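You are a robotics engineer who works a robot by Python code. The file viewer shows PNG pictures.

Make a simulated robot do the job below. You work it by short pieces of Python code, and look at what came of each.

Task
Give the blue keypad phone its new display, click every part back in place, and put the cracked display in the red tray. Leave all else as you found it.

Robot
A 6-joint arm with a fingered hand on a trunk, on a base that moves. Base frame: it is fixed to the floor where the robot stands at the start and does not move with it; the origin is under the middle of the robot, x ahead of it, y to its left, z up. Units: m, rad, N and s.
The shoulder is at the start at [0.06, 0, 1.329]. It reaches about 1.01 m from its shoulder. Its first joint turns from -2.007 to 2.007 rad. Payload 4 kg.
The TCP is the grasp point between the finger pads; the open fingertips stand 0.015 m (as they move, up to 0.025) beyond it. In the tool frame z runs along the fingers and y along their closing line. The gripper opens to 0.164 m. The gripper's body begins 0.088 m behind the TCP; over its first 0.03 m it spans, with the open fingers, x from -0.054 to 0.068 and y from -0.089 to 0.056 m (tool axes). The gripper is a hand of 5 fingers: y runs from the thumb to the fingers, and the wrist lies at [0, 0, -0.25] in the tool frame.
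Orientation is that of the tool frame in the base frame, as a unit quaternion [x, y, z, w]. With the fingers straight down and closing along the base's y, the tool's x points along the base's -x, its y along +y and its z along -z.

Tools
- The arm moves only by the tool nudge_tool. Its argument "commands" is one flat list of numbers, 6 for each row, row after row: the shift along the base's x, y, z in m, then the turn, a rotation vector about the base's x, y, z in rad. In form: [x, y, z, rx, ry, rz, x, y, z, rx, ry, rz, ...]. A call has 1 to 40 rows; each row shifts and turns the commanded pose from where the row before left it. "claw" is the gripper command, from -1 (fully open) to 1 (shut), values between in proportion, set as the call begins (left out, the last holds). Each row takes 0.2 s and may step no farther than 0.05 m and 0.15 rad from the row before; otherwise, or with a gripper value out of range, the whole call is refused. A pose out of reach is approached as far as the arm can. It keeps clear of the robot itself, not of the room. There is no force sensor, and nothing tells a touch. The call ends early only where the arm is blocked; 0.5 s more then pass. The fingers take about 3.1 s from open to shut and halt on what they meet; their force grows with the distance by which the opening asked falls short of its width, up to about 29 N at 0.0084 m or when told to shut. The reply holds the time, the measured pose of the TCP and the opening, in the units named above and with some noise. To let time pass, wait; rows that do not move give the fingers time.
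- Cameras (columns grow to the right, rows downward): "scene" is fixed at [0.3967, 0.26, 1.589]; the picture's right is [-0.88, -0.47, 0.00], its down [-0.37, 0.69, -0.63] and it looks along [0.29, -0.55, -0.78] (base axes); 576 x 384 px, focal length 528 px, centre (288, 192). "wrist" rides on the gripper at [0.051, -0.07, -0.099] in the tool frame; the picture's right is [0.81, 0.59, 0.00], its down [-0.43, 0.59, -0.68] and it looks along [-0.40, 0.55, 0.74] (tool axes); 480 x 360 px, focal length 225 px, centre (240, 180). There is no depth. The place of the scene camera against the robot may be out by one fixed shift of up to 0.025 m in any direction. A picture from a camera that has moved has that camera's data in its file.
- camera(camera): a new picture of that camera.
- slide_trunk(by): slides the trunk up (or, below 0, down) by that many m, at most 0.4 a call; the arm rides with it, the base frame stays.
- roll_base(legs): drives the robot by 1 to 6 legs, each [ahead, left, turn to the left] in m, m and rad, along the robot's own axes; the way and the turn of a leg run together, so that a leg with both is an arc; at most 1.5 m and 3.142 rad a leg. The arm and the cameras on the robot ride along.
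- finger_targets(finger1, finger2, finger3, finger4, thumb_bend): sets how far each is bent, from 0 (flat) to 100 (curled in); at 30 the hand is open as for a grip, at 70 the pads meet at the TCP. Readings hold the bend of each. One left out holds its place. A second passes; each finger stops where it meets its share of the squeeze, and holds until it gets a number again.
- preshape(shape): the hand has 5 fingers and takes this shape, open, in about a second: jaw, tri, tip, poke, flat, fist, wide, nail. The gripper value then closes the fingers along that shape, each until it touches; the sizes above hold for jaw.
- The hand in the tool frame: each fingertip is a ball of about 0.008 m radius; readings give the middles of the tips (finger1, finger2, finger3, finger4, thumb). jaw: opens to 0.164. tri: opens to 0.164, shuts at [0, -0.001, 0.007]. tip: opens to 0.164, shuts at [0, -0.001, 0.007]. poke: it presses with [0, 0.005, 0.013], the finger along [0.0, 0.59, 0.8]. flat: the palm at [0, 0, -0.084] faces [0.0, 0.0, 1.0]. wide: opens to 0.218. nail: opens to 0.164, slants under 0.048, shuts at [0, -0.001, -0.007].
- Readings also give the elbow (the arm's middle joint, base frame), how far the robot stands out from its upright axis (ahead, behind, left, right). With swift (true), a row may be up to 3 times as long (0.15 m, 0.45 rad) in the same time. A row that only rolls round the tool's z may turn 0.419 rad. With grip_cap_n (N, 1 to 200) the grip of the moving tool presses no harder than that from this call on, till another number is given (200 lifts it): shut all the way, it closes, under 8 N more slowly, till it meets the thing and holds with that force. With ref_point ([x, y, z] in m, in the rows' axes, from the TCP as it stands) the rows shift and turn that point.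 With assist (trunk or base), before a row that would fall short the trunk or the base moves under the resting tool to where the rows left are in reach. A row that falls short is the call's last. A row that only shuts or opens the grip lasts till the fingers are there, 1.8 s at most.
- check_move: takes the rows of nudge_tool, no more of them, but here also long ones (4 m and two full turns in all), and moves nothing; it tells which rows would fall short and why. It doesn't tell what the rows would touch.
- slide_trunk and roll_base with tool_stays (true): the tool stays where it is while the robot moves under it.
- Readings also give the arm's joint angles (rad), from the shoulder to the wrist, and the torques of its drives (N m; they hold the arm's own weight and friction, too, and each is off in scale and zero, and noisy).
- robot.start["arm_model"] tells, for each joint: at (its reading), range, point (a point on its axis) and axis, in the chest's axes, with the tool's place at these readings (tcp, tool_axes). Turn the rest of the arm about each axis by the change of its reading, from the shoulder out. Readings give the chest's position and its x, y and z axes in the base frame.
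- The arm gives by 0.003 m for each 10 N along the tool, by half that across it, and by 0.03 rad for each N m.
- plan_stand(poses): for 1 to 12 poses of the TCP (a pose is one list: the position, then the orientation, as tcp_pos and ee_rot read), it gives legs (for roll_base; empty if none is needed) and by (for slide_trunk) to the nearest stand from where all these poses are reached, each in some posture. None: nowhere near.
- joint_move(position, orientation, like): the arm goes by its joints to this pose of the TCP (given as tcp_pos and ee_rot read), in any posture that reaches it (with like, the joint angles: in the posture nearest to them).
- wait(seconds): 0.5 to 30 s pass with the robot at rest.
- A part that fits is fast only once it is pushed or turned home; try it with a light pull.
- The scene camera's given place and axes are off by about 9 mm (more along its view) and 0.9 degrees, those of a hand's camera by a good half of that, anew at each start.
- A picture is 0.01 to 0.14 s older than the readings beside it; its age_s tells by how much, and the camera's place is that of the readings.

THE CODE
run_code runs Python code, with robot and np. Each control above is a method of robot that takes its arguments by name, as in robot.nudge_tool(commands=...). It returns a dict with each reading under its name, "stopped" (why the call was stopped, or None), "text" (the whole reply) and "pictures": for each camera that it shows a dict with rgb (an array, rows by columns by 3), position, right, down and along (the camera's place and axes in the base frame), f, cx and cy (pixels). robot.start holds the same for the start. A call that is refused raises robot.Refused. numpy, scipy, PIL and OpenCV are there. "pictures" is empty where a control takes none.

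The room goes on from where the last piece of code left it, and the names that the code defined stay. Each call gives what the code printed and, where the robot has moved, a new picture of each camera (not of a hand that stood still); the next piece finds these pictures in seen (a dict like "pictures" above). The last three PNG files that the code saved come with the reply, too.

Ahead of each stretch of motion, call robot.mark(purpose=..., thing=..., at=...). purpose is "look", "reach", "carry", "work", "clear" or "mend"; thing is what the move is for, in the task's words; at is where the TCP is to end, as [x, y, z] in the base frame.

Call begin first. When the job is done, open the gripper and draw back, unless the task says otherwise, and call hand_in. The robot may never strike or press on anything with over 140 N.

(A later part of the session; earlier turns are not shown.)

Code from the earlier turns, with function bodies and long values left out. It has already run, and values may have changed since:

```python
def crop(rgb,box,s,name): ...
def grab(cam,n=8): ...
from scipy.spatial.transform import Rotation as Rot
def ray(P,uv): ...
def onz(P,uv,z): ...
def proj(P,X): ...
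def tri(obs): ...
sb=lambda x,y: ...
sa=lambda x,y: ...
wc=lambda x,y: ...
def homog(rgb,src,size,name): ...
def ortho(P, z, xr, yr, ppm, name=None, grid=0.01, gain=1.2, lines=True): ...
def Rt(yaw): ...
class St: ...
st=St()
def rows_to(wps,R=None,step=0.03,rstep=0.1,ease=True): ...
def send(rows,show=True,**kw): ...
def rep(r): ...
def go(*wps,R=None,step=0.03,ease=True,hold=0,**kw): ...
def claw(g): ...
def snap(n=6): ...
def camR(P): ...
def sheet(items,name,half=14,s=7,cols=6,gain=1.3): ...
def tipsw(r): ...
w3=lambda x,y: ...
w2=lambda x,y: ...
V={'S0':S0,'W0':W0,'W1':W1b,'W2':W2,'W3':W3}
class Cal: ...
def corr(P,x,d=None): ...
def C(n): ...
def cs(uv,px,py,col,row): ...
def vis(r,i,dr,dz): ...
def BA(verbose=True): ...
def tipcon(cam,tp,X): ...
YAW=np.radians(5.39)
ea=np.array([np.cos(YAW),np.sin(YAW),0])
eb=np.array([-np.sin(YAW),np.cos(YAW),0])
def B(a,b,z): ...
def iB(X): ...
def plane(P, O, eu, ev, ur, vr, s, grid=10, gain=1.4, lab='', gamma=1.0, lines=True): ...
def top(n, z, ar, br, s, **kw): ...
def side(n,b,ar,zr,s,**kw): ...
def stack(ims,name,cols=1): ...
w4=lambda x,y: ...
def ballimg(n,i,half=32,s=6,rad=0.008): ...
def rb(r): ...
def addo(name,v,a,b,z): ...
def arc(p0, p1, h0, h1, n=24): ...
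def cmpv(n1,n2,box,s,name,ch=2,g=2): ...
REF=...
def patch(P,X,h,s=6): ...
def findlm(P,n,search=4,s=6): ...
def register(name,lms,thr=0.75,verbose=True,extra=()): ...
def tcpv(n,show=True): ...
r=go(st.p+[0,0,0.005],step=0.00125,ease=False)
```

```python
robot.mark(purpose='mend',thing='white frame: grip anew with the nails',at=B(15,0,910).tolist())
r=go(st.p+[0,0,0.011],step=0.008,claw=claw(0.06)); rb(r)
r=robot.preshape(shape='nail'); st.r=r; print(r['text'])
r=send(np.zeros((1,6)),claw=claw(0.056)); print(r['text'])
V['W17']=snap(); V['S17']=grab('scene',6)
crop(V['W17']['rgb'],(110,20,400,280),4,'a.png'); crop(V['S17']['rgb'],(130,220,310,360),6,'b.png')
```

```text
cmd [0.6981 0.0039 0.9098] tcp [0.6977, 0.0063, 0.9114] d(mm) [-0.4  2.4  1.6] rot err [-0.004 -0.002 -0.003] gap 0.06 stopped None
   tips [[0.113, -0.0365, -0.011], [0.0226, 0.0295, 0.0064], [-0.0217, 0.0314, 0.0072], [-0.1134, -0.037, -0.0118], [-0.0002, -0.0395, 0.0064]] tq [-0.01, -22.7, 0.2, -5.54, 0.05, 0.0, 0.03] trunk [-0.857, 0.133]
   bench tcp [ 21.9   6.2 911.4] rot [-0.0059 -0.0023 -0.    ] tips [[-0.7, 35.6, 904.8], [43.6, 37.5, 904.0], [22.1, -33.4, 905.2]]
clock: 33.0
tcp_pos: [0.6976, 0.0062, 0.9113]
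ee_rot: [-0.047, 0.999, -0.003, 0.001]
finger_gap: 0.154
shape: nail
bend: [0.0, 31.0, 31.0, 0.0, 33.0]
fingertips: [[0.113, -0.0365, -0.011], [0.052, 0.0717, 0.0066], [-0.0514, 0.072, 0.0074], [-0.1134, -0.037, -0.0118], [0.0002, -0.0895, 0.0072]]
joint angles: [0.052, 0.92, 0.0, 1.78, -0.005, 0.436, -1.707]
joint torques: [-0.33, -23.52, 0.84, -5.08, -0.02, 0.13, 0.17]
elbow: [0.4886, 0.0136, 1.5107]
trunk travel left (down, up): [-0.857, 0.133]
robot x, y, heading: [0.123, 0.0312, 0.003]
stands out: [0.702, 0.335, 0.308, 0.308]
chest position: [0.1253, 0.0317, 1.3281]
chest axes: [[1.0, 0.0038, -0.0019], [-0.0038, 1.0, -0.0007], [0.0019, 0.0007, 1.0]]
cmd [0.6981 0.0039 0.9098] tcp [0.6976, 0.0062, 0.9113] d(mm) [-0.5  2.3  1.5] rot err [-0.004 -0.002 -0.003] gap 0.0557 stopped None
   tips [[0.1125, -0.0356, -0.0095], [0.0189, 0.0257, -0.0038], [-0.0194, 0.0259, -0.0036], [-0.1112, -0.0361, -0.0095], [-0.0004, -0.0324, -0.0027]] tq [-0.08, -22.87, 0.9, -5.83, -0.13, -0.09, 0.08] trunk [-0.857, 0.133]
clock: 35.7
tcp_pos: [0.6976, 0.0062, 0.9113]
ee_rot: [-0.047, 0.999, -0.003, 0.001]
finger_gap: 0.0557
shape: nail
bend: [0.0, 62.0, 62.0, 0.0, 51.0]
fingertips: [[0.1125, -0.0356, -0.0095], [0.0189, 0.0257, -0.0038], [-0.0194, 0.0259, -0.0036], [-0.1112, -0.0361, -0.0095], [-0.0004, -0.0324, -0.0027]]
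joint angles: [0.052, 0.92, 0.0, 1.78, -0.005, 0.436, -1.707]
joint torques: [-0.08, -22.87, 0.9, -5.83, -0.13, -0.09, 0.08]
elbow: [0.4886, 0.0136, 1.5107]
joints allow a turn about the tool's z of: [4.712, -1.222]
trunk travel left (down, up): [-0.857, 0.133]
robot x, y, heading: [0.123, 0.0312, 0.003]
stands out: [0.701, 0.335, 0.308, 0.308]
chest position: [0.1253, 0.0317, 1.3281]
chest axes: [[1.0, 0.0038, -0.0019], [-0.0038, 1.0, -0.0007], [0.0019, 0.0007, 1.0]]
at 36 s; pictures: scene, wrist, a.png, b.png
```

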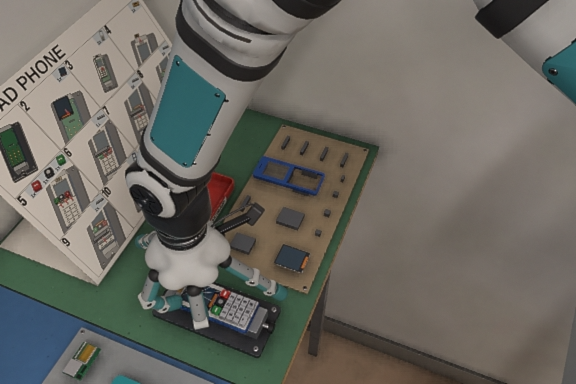

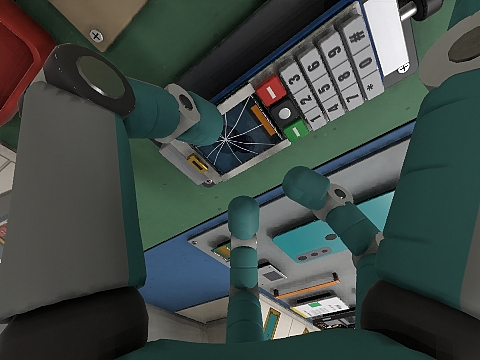

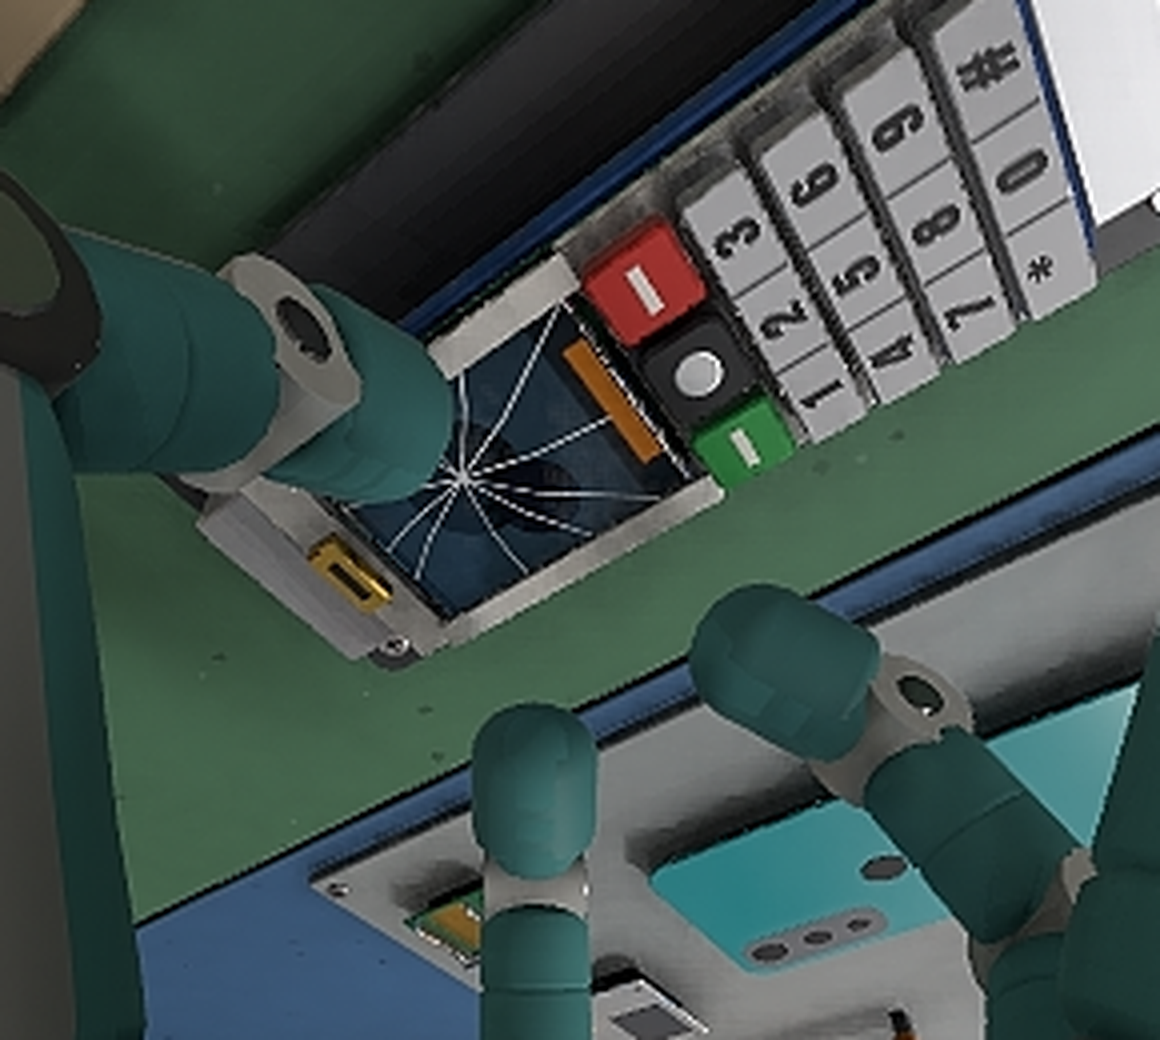

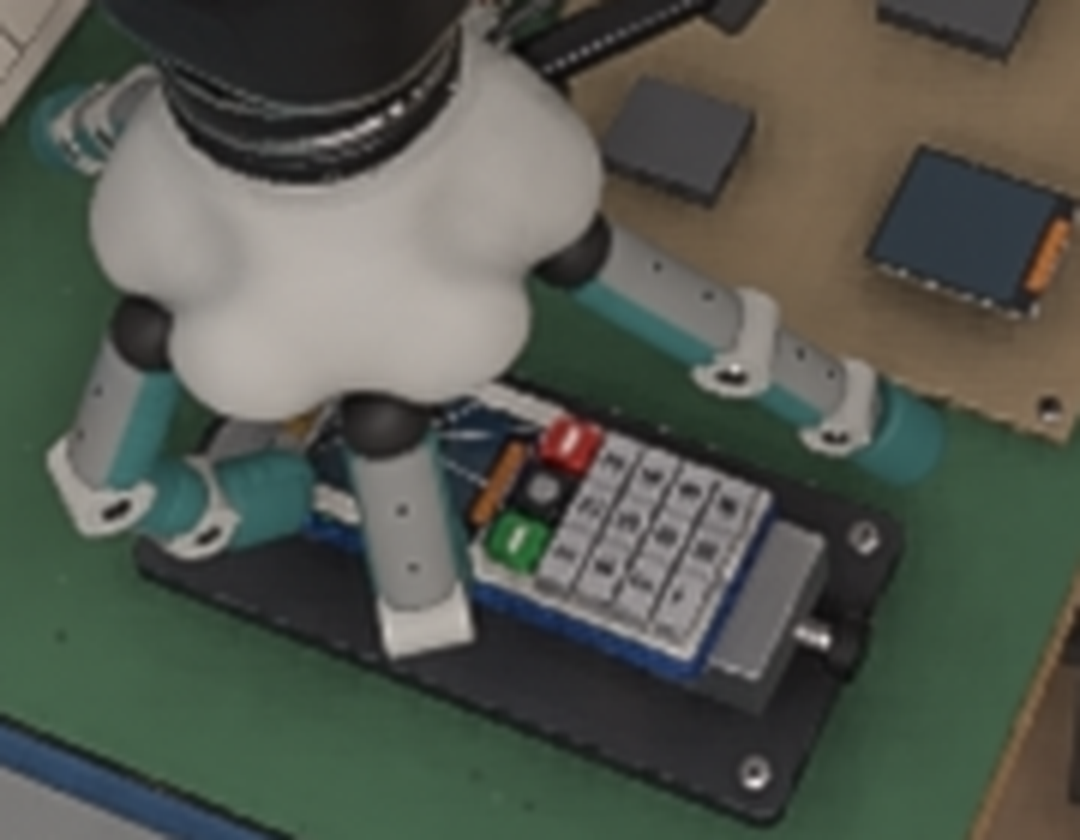

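```python
register('W17',REF); p,R=tcpv('W17')
dp=B(23.5,2.6,895)-p+np.array([0.001,0.0005,0.0007])
r=go(st.p+dp,step=0.007,R=Rot.from_rotvec([0.0,0.002,0.004])*Rt(YAW),claw=claw(0.045)); rb(r); print(r['bend'])
V['W18']=snap(); register('W18',REF); tcpv('W18')
V['S18']=grab('scene',6)
crop(V['W18']['rgb'],(130,40,380,260),4.5,'a.png'); crop(V['S18']['rgb'],(140,250,260,350),8,'b.png')
stack([ballimg('W18',4),ballimg('W18',1),ballimg('W18',2)],'c.png',cols=3)
```

```text
W17 d [ 1.6  0.1 -0.3  0.3 -1.2 -0.9] [('red', 0.98, [0.1, 0.1]), ('blk', 0.98, [-0.0, 0.0]), ('grn', 0.97, [-0.1, -0.2]), ('nfar', 0.92, [-0.1, 0.1]), ('crack', 0.82, [0.1, -0.1])]
W17 visual tcp [ 21.2    6.11 910.74] rot [-0.0032 -0.0041 -0.0026] | minus cmd [-0.85  2.34  0.94]
cmd [0.7017 0.0011 0.8948] tcp [0.7009, 0.003, 0.8948] d(mm) [-0.8  1.9  0. ] rot err [-0. -0. -0.] gap 0.0462 stopped None
   tips [[0.108, -0.0344, -0.0056], [0.0174, 0.0226, -0.0079], [-0.0165, 0.0228, -0.008], [-0.1099, -0.0359, -0.0078], [-0.0002, -0.0284, -0.0073]] tq [-0.62, -24.0, 0.28, -5.13, -0.24, -0.13, 0.06] trunk [-0.857, 0.133]
   bench tcp [ 24.8   2.6 894.8] rot [-0.0001  0.002   0.0039] tips [[7.3, 25.1, 902.7], [41.2, 25.5, 902.8], [25.1, -25.8, 902.1]]
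[9.0, 65.0, 65.0, 8.0, 53.0]
W18 d [ 0.5  0.7 -0.5  0.7  0.3  0.1] [('hFR', 0.94, [0.0, -0.1]), ('red', 0.97, [0.1, 0.2]), ('blk', 0.98, [-0.1, 0.1]), ('grn', 0.94, [-0.3, -0.2]), ('ncirc', 0.89, [0.9, -0.0]), ('nfar', 0.93, [-0.2, 0.0]), ('crack', 0.85, [0.1, -0.0])]
W18 visual tcp [ 23.98   2.36 895.88] rot [0.001  0.0037 0.0026] | minus cmd [-1.41  1.7   1.12]
at 37 s; pictures: scene, wrist, a.png, b.png, c.png
```

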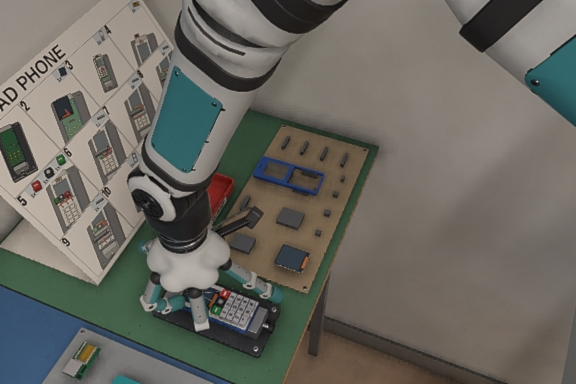

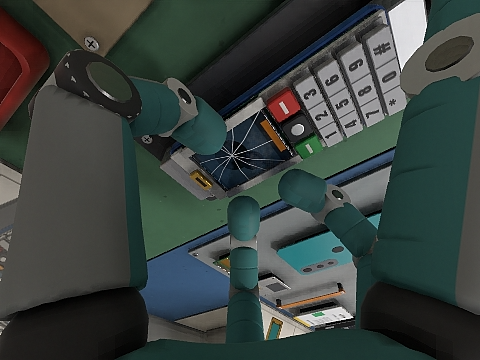

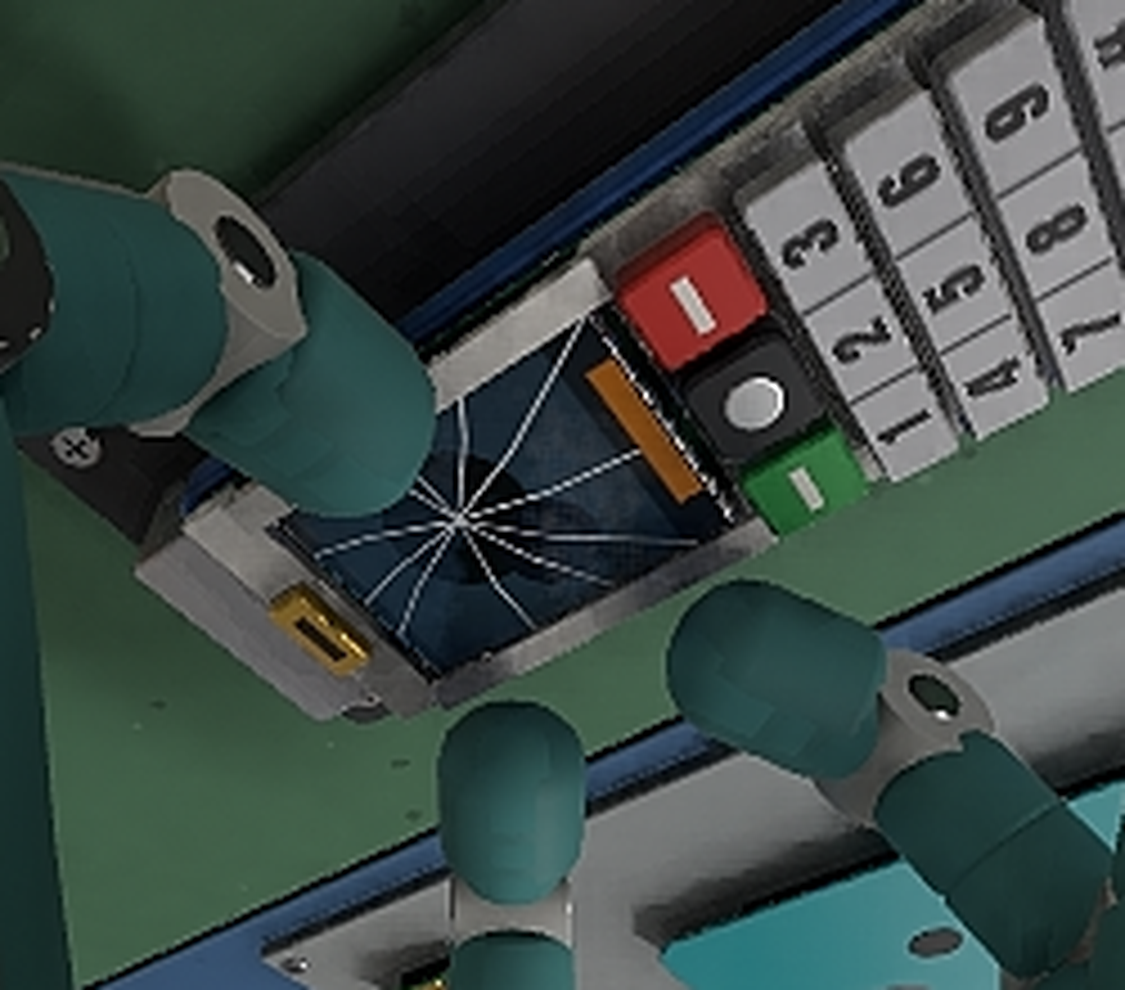

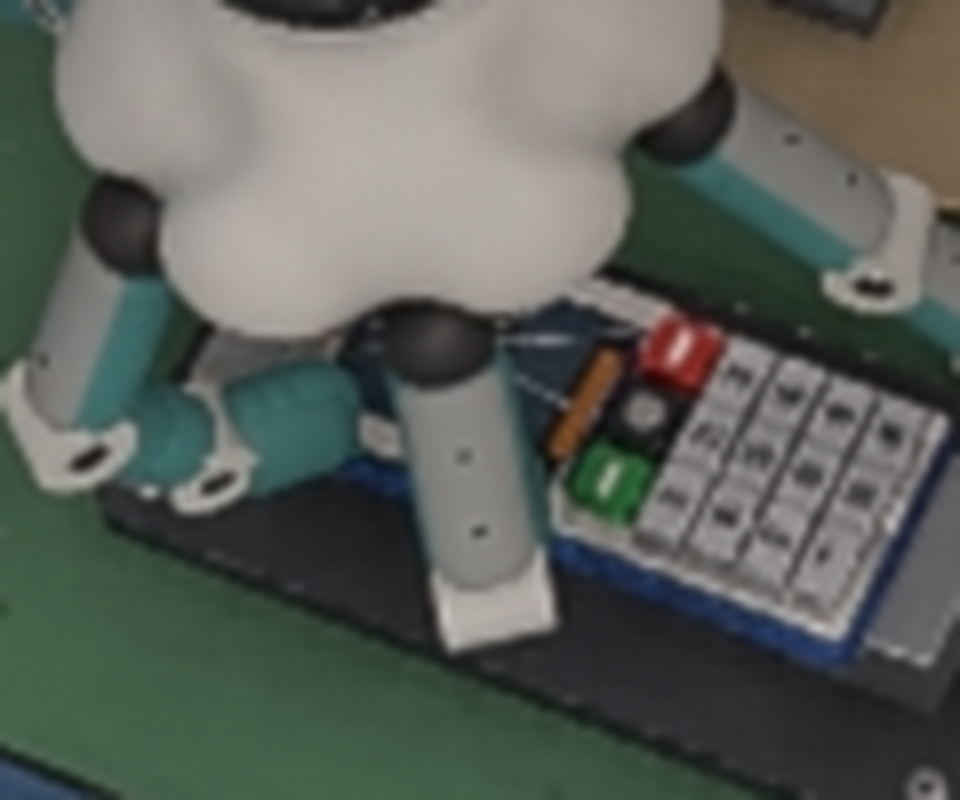

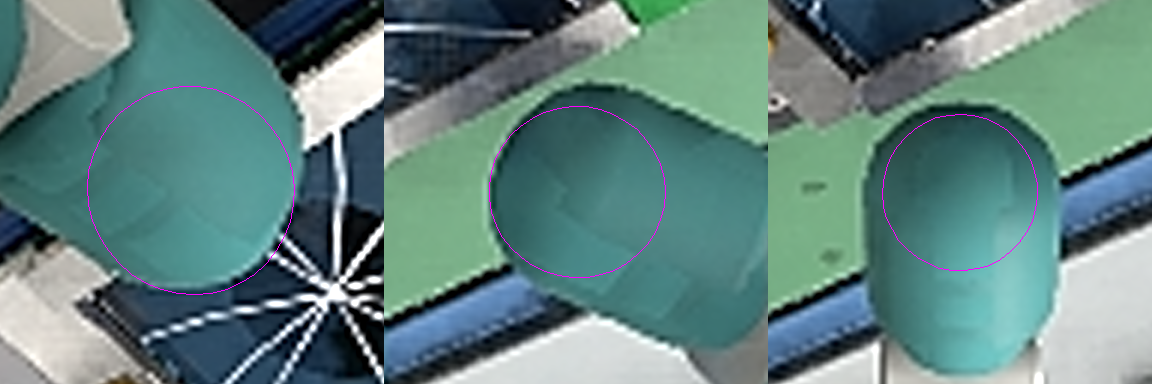

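```python
r=go(st.p-[0,0,0.0075],step=0.002,ease=False); rb(r); print(r['bend'])
V['W19']=snap(); register('W19',REF); tcpv('W19')
cmpv('W18','W19',(130,40,380,260),4.5,'a.png',ch=1,g=1.8)
crop(V['W19']['rgb'],(130,40,380,260),4.5,'b.png')
```

```text
cmd [0.7017 0.0011 0.8873] tcp [0.7004, 0.002, 0.8891] d(mm) [-1.3  0.9  1.8] rot err [ 0.002 -0.002 -0.   ] gap 0.0469 stopped None
   tips [[0.1129, -0.0356, -0.0103], [0.0183, 0.0261, -0.008], [-0.0183, 0.0243, -0.0085], [-0.113, -0.0375, -0.011], [-0.0006, -0.0303, -0.0078]] tq [1.32, -21.48, 0.69, -5.6, -0.21, 0.19, 0.08] trunk [-0.857, 0.133]
   bench tcp [ 24.2   1.6 889.1] rot [0.002  0.0001 0.0039] tips [[5.8, 27.6, 897.2], [42.4, 26.0, 897.7], [24.9, -28.7, 896.8]]
[0.0, 64.0, 64.0, 0.0, 53.0]
W19 d [-0.2  0.5  0.2  1.7 -0.3  0.7] [('hFR', 0.96, [-0.0, -0.0]), ('red', 0.97, [0.2, 0.2]), ('blk', 0.98, [-0.2, -0.0]), ('grn', 0.95, [-0.2, -0.3]), ('ncirc', 0.96, [0.3, 0.1]), ('nfar', 0.95, [-0.1, 0.1]), ('crack', 0.88, [0.1, -0.0])]
W19 visual tcp [ 24.17   1.57 889.84] rot [0.0022 0.0043 0.0031] | minus cmd [-1.22  0.91  2.58]
at 38 s; pictures: scene, wrist, a.png, b.png
```

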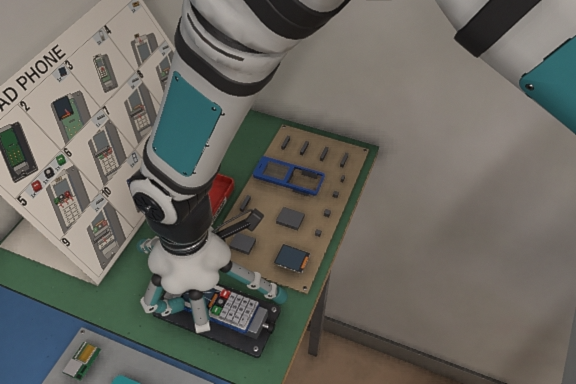

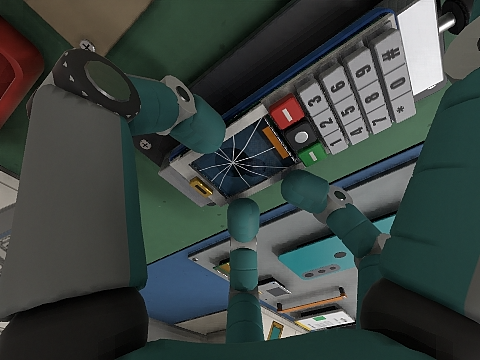

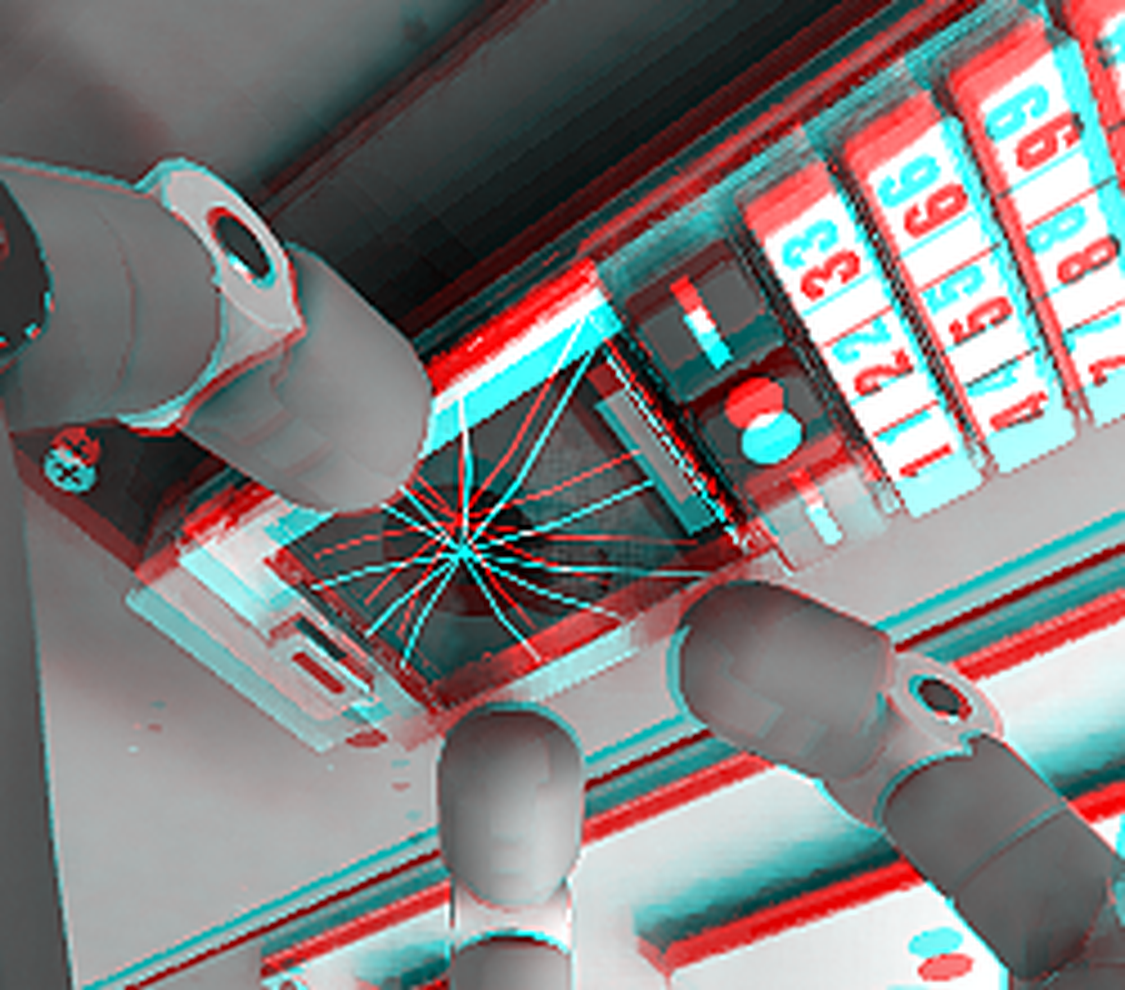

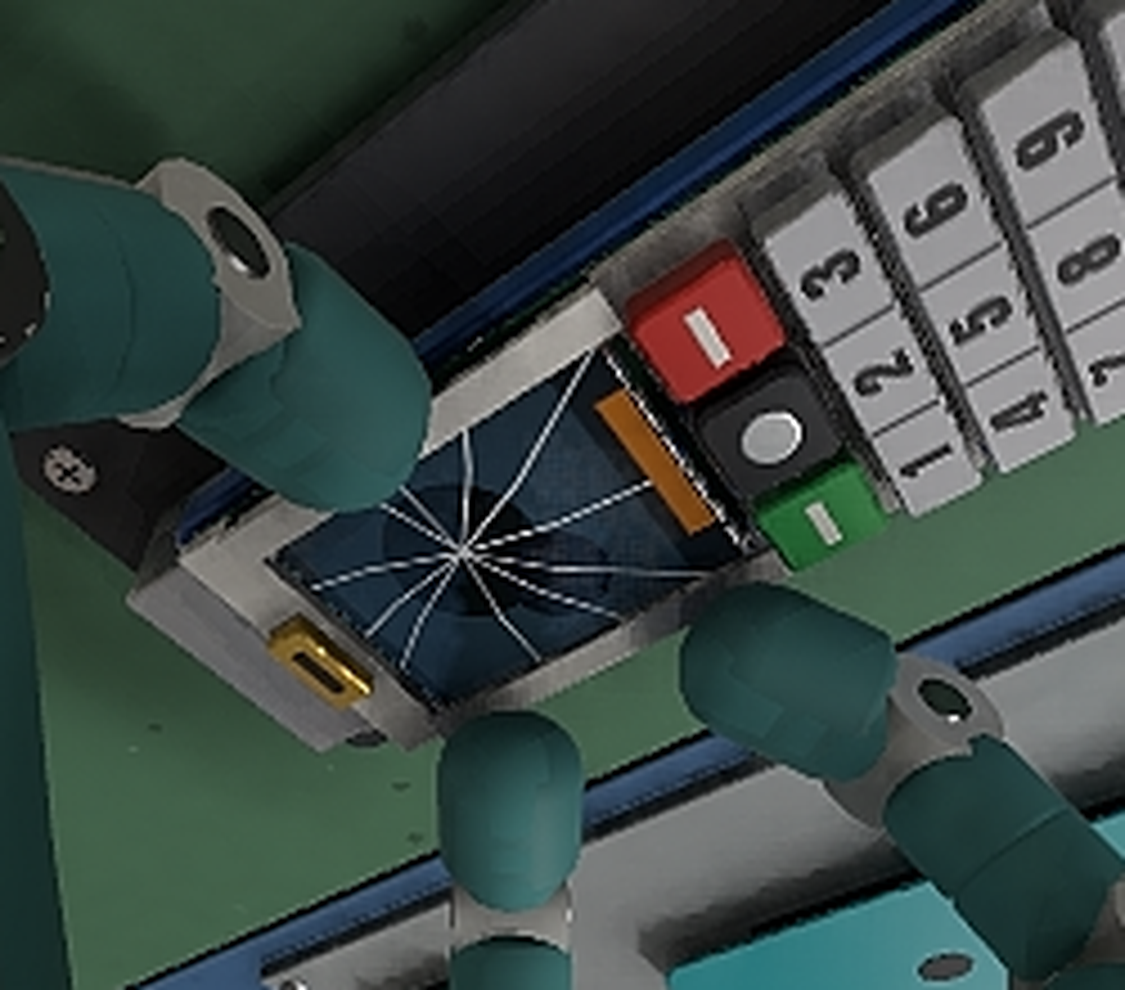

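```python
r=go(st.p+0.0022*eb+[0,0,0.004],step=0.003,claw=claw(0.0555),hold=2); rb(r); print(r['bend'])
V['W20']=snap(); register('W20',REF); tcpv('W20')
r=go(st.p-[0,0,0.003],step=0.0015,ease=False); rb(r); print(r['bend'])
V['W21']=snap(); register('W21',REF); tcpv('W21')
cmpv('W20','W21',(130,40,380,260),4.5,'a.png',ch=1,g=1.8)
crop(V['W21']['rgb']*1.3,(130,40,380,260),4.5,'b.png') if False else crop(np.clip(V['W21']['rgb']*1.3,0,255),(130,40,380,260),4.5,'b.png')
```

```text
cmd [0.7015 0.0033 0.8913] tcp [0.6994, 0.0033, 0.8918] d(mm) [-2.1 -0.   0.5] rot err [-0. -0. -0.] gap 0.0567 stopped None
   tips [[0.1129, -0.0356, -0.0103], [0.0215, 0.0297, -0.0033], [-0.0214, 0.0296, -0.0037], [-0.113, -0.0375, -0.011], [0.0003, -0.0355, -0.003]] tq [-0.06, -23.53, 0.25, -5.1, -0.14, 0.03, 0.12] trunk [-0.857, 0.133]
   bench tcp [ 23.3   3.  891.8] rot [-0.0001  0.002   0.0039] tips [[1.7, 32.6, 895.1], [44.6, 32.7, 895.5], [23.1, -32.5, 894.8]]
[0.0, 58.0, 59.0, 0.0, 49.0]
W20 d [-0.2  0.3  1.2  0.3 -0.7 -1. ] [('hFR', 0.96, [-0.0, -0.0]), ('red', 0.96, [0.2, 0.2]), ('blk', 0.98, [-0.0, 0.0]), ('grn', 0.97, [-0.0, -0.2]), ('nfar', 0.94, [-0.1, 0.1]), ('crack', 0.86, [-0.0, 0.0])]
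W20 visual tcp [ 23.74   4.2  892.28] rot [0.0008 0.0024 0.002 ] | minus cmd [-1.65  1.34  1.02]
cmd [0.7015 0.0033 0.8883] tcp [0.7001, 0.0036, 0.8878] d(mm) [-1.4  0.3 -0.5] rot err [-0. -0. -0.] gap 0.0559 stopped None
   tips [[0.1129, -0.0356, -0.0103], [0.0212, 0.029, -0.0029], [-0.0214, 0.0296, -0.0037], [-0.113, -0.0375, -0.011], [-0.0002, -0.0354, -0.0031]] tq [0.86, -23.57, 0.31, -5.9, -0.02, -0.03, 0.0] trunk [-0.857, 0.133]
   bench tcp [ 24.    3.3 887.8] rot [-0.0001  0.002   0.0039] tips [[2.7, 32.2, 890.7], [45.3, 32.9, 891.5], [24.4, -32.1, 890.9]]
[0.0, 59.0, 59.0, 0.0, 49.0]
W21 d [ 0.6 -0.2  0.6  2.1  0.1 -0.4] [('hFR', 0.98, [-0.1, -0.2]), ('red', 0.97, [0.2, 0.2]), ('blk', 0.98, [-0.1, 0.0]), ('grn', 0.98, [-0.2, -0.3]), ('ncirc', 0.97, [0.3, 0.2]), ('nfar', 0.93, [-0.1, 0.0]), ('crack', 0.84, [0.1, -0.0])]
W21 visual tcp [ 24.43   3.31 889.28] rot [0.0013 0.0038 0.0034] | minus cmd [-0.97  0.45  1.02]
at 40 s; pictures: scene, wrist, a.png, b.png
```

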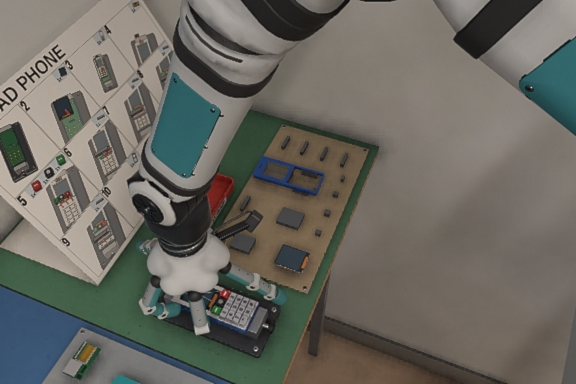

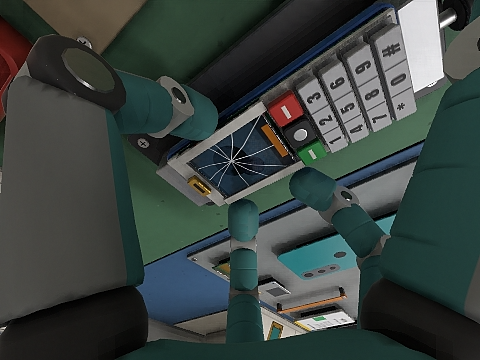

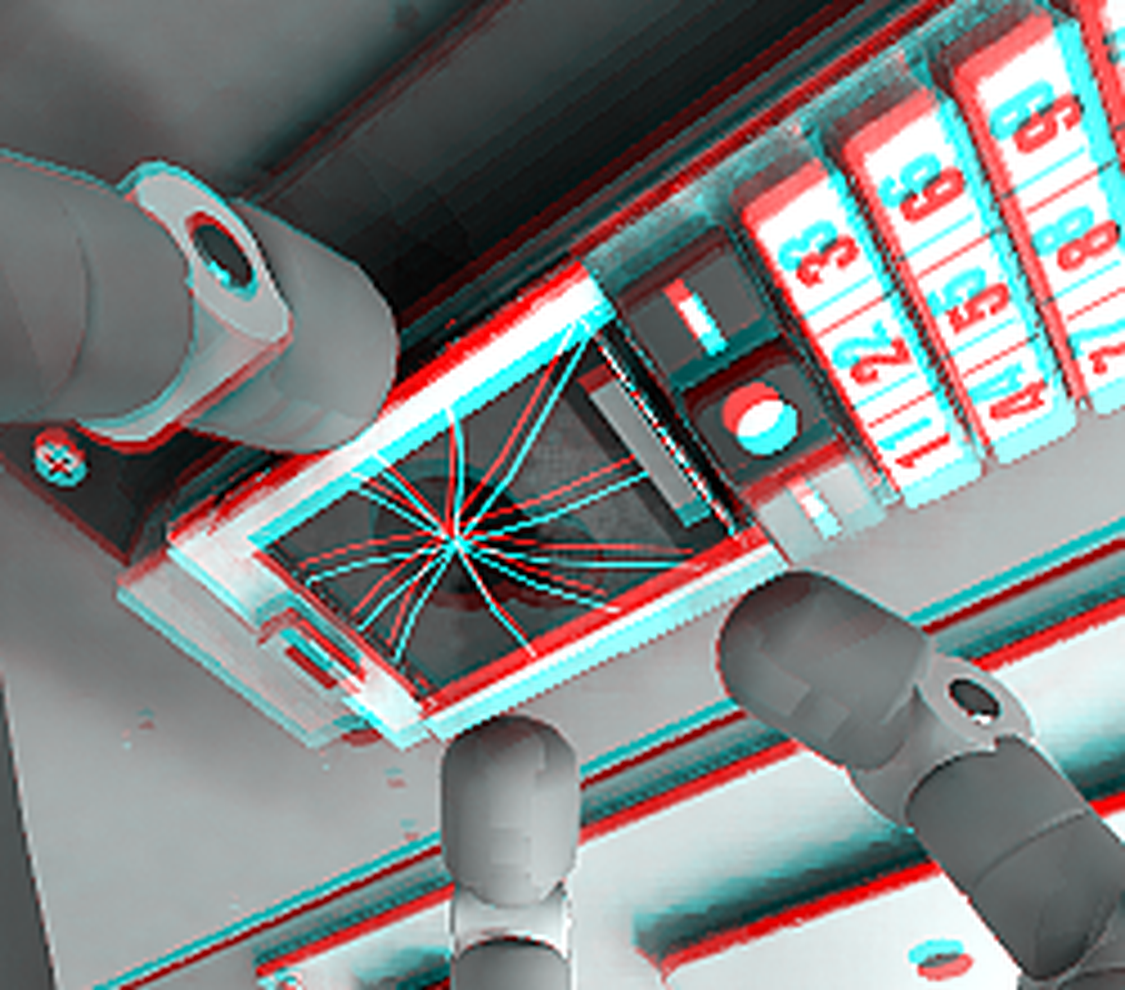

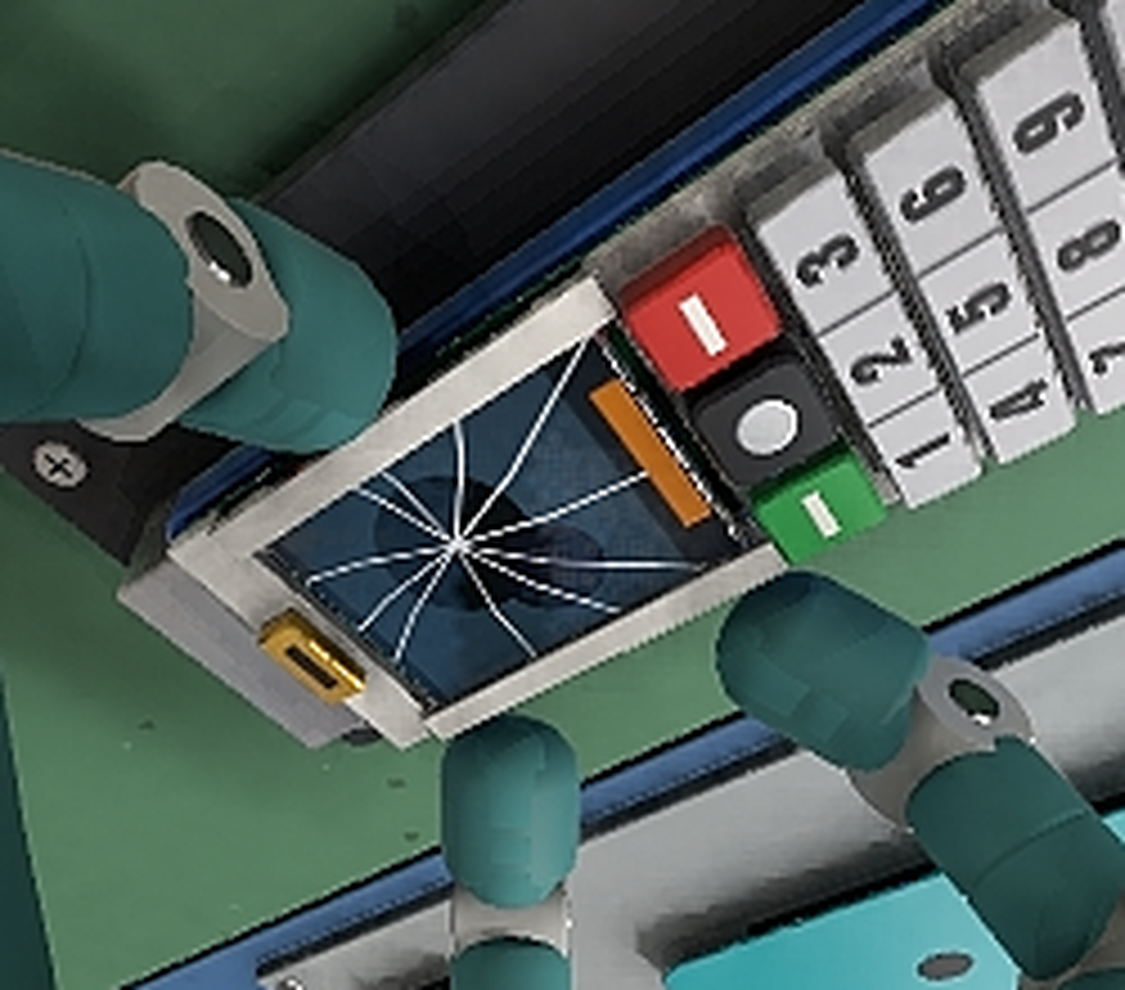

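```python
r=go(st.p+[0,0,0.0014],step=0.002,ease=False,show=False)
r=send(np.zeros((3,6)),claw=claw(0.0515),grip_cap_n=8); rb(r); print(r['bend'])
V['W22']=snap(); register('W22',REF); tcpv('W22')
cmpv('W21','W22',(130,40,380,260),4.5,'a.png',ch=1,g=1.8)
crop(np.clip(V['W22']['rgb']*1.3,0,255),(130,40,380,260),4.5,'b.png')
```

```text
cmd [0.7015 0.0033 0.8897] tcp [0.6987, 0.005, 0.8893] d(mm) [-2.8  1.7 -0.4] rot err [-0. -0. -0.] gap 0.0506 stopped None
   tips [[0.1119, -0.0373, -0.0096], [0.0196, 0.0278, -0.0055], [-0.0198, 0.0264, -0.0045], [-0.1127, -0.0357, -0.0113], [-0.0005, -0.0341, -0.0054]] tq [-0.09, -23.64, 0.38, -4.75, 0.03, 0.19, -0.01] trunk [-0.857, 0.133]
   bench tcp [ 22.7   4.8 889.3] rot [-0.0001  0.002   0.0039] tips [[3.1, 32.5, 894.8], [42.5, 31.3, 893.8], [23.4, -29.3, 894.7]]
[0.0, 61.0, 61.0, 0.0, 51.0]
W22 d [ 0.3  0.4  0.8  0.6  0.6 -1. ] [('hFR', 0.97, [-0.1, -0.2]), ('red', 0.97, [0.2, 0.3]), ('blk', 0.98, [-0.1, 0.1]), ('grn', 0.98, [-0.2, -0.1]), ('ncirc', 0.97, [0.4, 0.1]), ('nfar', 0.93, [-0.2, -0.1]), ('crack', 0.9, [0.1, -0.0])]
W22 visual tcp [ 23.27   4.25 890.5 ] rot [0.0012 0.0024 0.0034] | minus cmd [-2.13  1.39  0.83]
at 42 s; pictures: scene, wrist, a.png, b.png
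```

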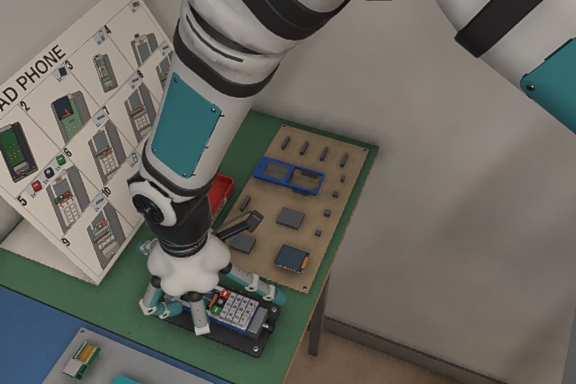

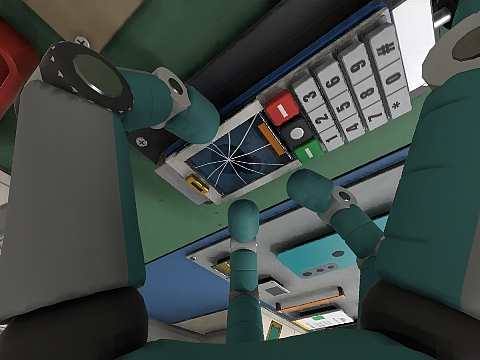

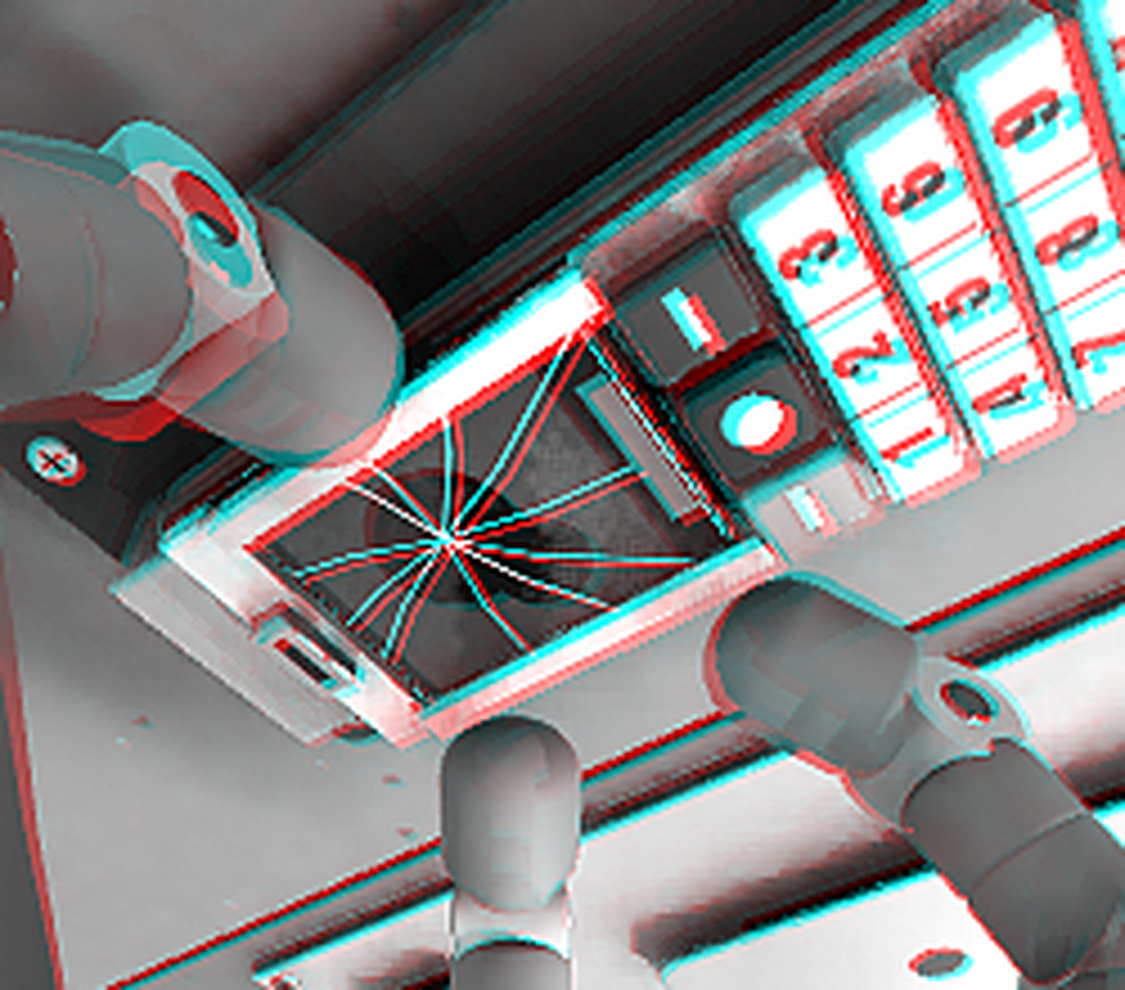

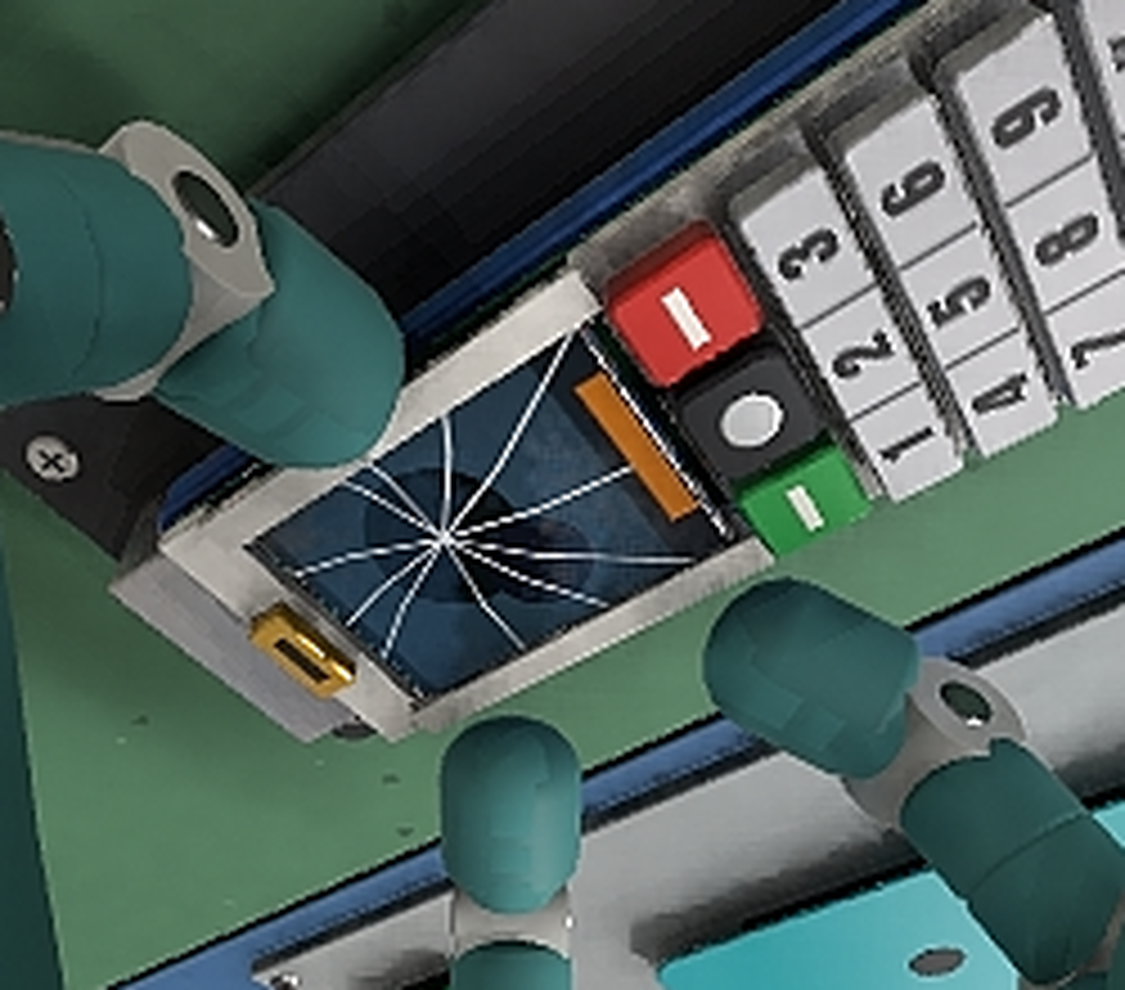

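```python
r=go(st.p-0.0007*eb-[0,0,0.0018],step=0.002,ease=False,show=False)
r=send([[0]*6,[0,0,-0.001,0,0,0],[0,0,-0.001,0,0,0]],claw=claw(0.0478),grip_cap_n=8); rb(r); print(r['bend'])
V['W23']=snap(); register('W23',REF); tcpv('W23')
cmpv('W22','W23',(130,40,380,260),4.5,'a.png',ch=1,g=1.8)
crop(np.clip(V['W23']['rgb']*1.3,0,255),(130,40,380,260),4.5,'b.png')
```

```text
cmd [0.7016 0.0026 0.8859] tcp [0.7003, 0.0027, 0.8874] d(mm) [-1.3  0.1  1.5] rot err [-0. -0. -0.] gap 0.0472 stopped None
   tips [[0.1062, -0.0339, -0.0046], [0.0181, 0.025, -0.0067], [-0.0182, 0.0253, -0.0061], [-0.1048, -0.0337, -0.0042], [0.0001, -0.0312, -0.0068]] tq [-0.48, -22.41, 0.39, -5.34, -0.12, -0.08, 0.07] trunk [-0.857, 0.133]
   bench tcp [ 24.1   2.3 887.4] rot [-0.0001  0.002   0.0039] tips [[5.9, 27.3, 894.1], [42.2, 27.7, 893.5], [24.2, -28.9, 894.2]]
[12.0, 63.0, 63.0, 13.0, 52.0]
W23 d [ 0.3  0.   0.9  1.1  0.3 -0.4] [('hFR', 0.98, [-0.1, -0.0]), ('red', 0.96, [0.2, 0.2]), ('blk', 0.98, [-0.1, -0.0]), ('grn', 0.97, [-0.2, -0.3]), ('ncirc', 0.96, [0.3, 0.2]), ('nfar', 0.93, [-0.2, -0.2]), ('crack', 0.84, [0.1, 0.0])]
W23 visual tcp [ 23.97   3.43 887.73] rot [0.0017 0.0032 0.0027] | minus cmd [-1.42  1.27  1.87]
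at 44 s; pictures: scene, wrist, a.png, b.png
```

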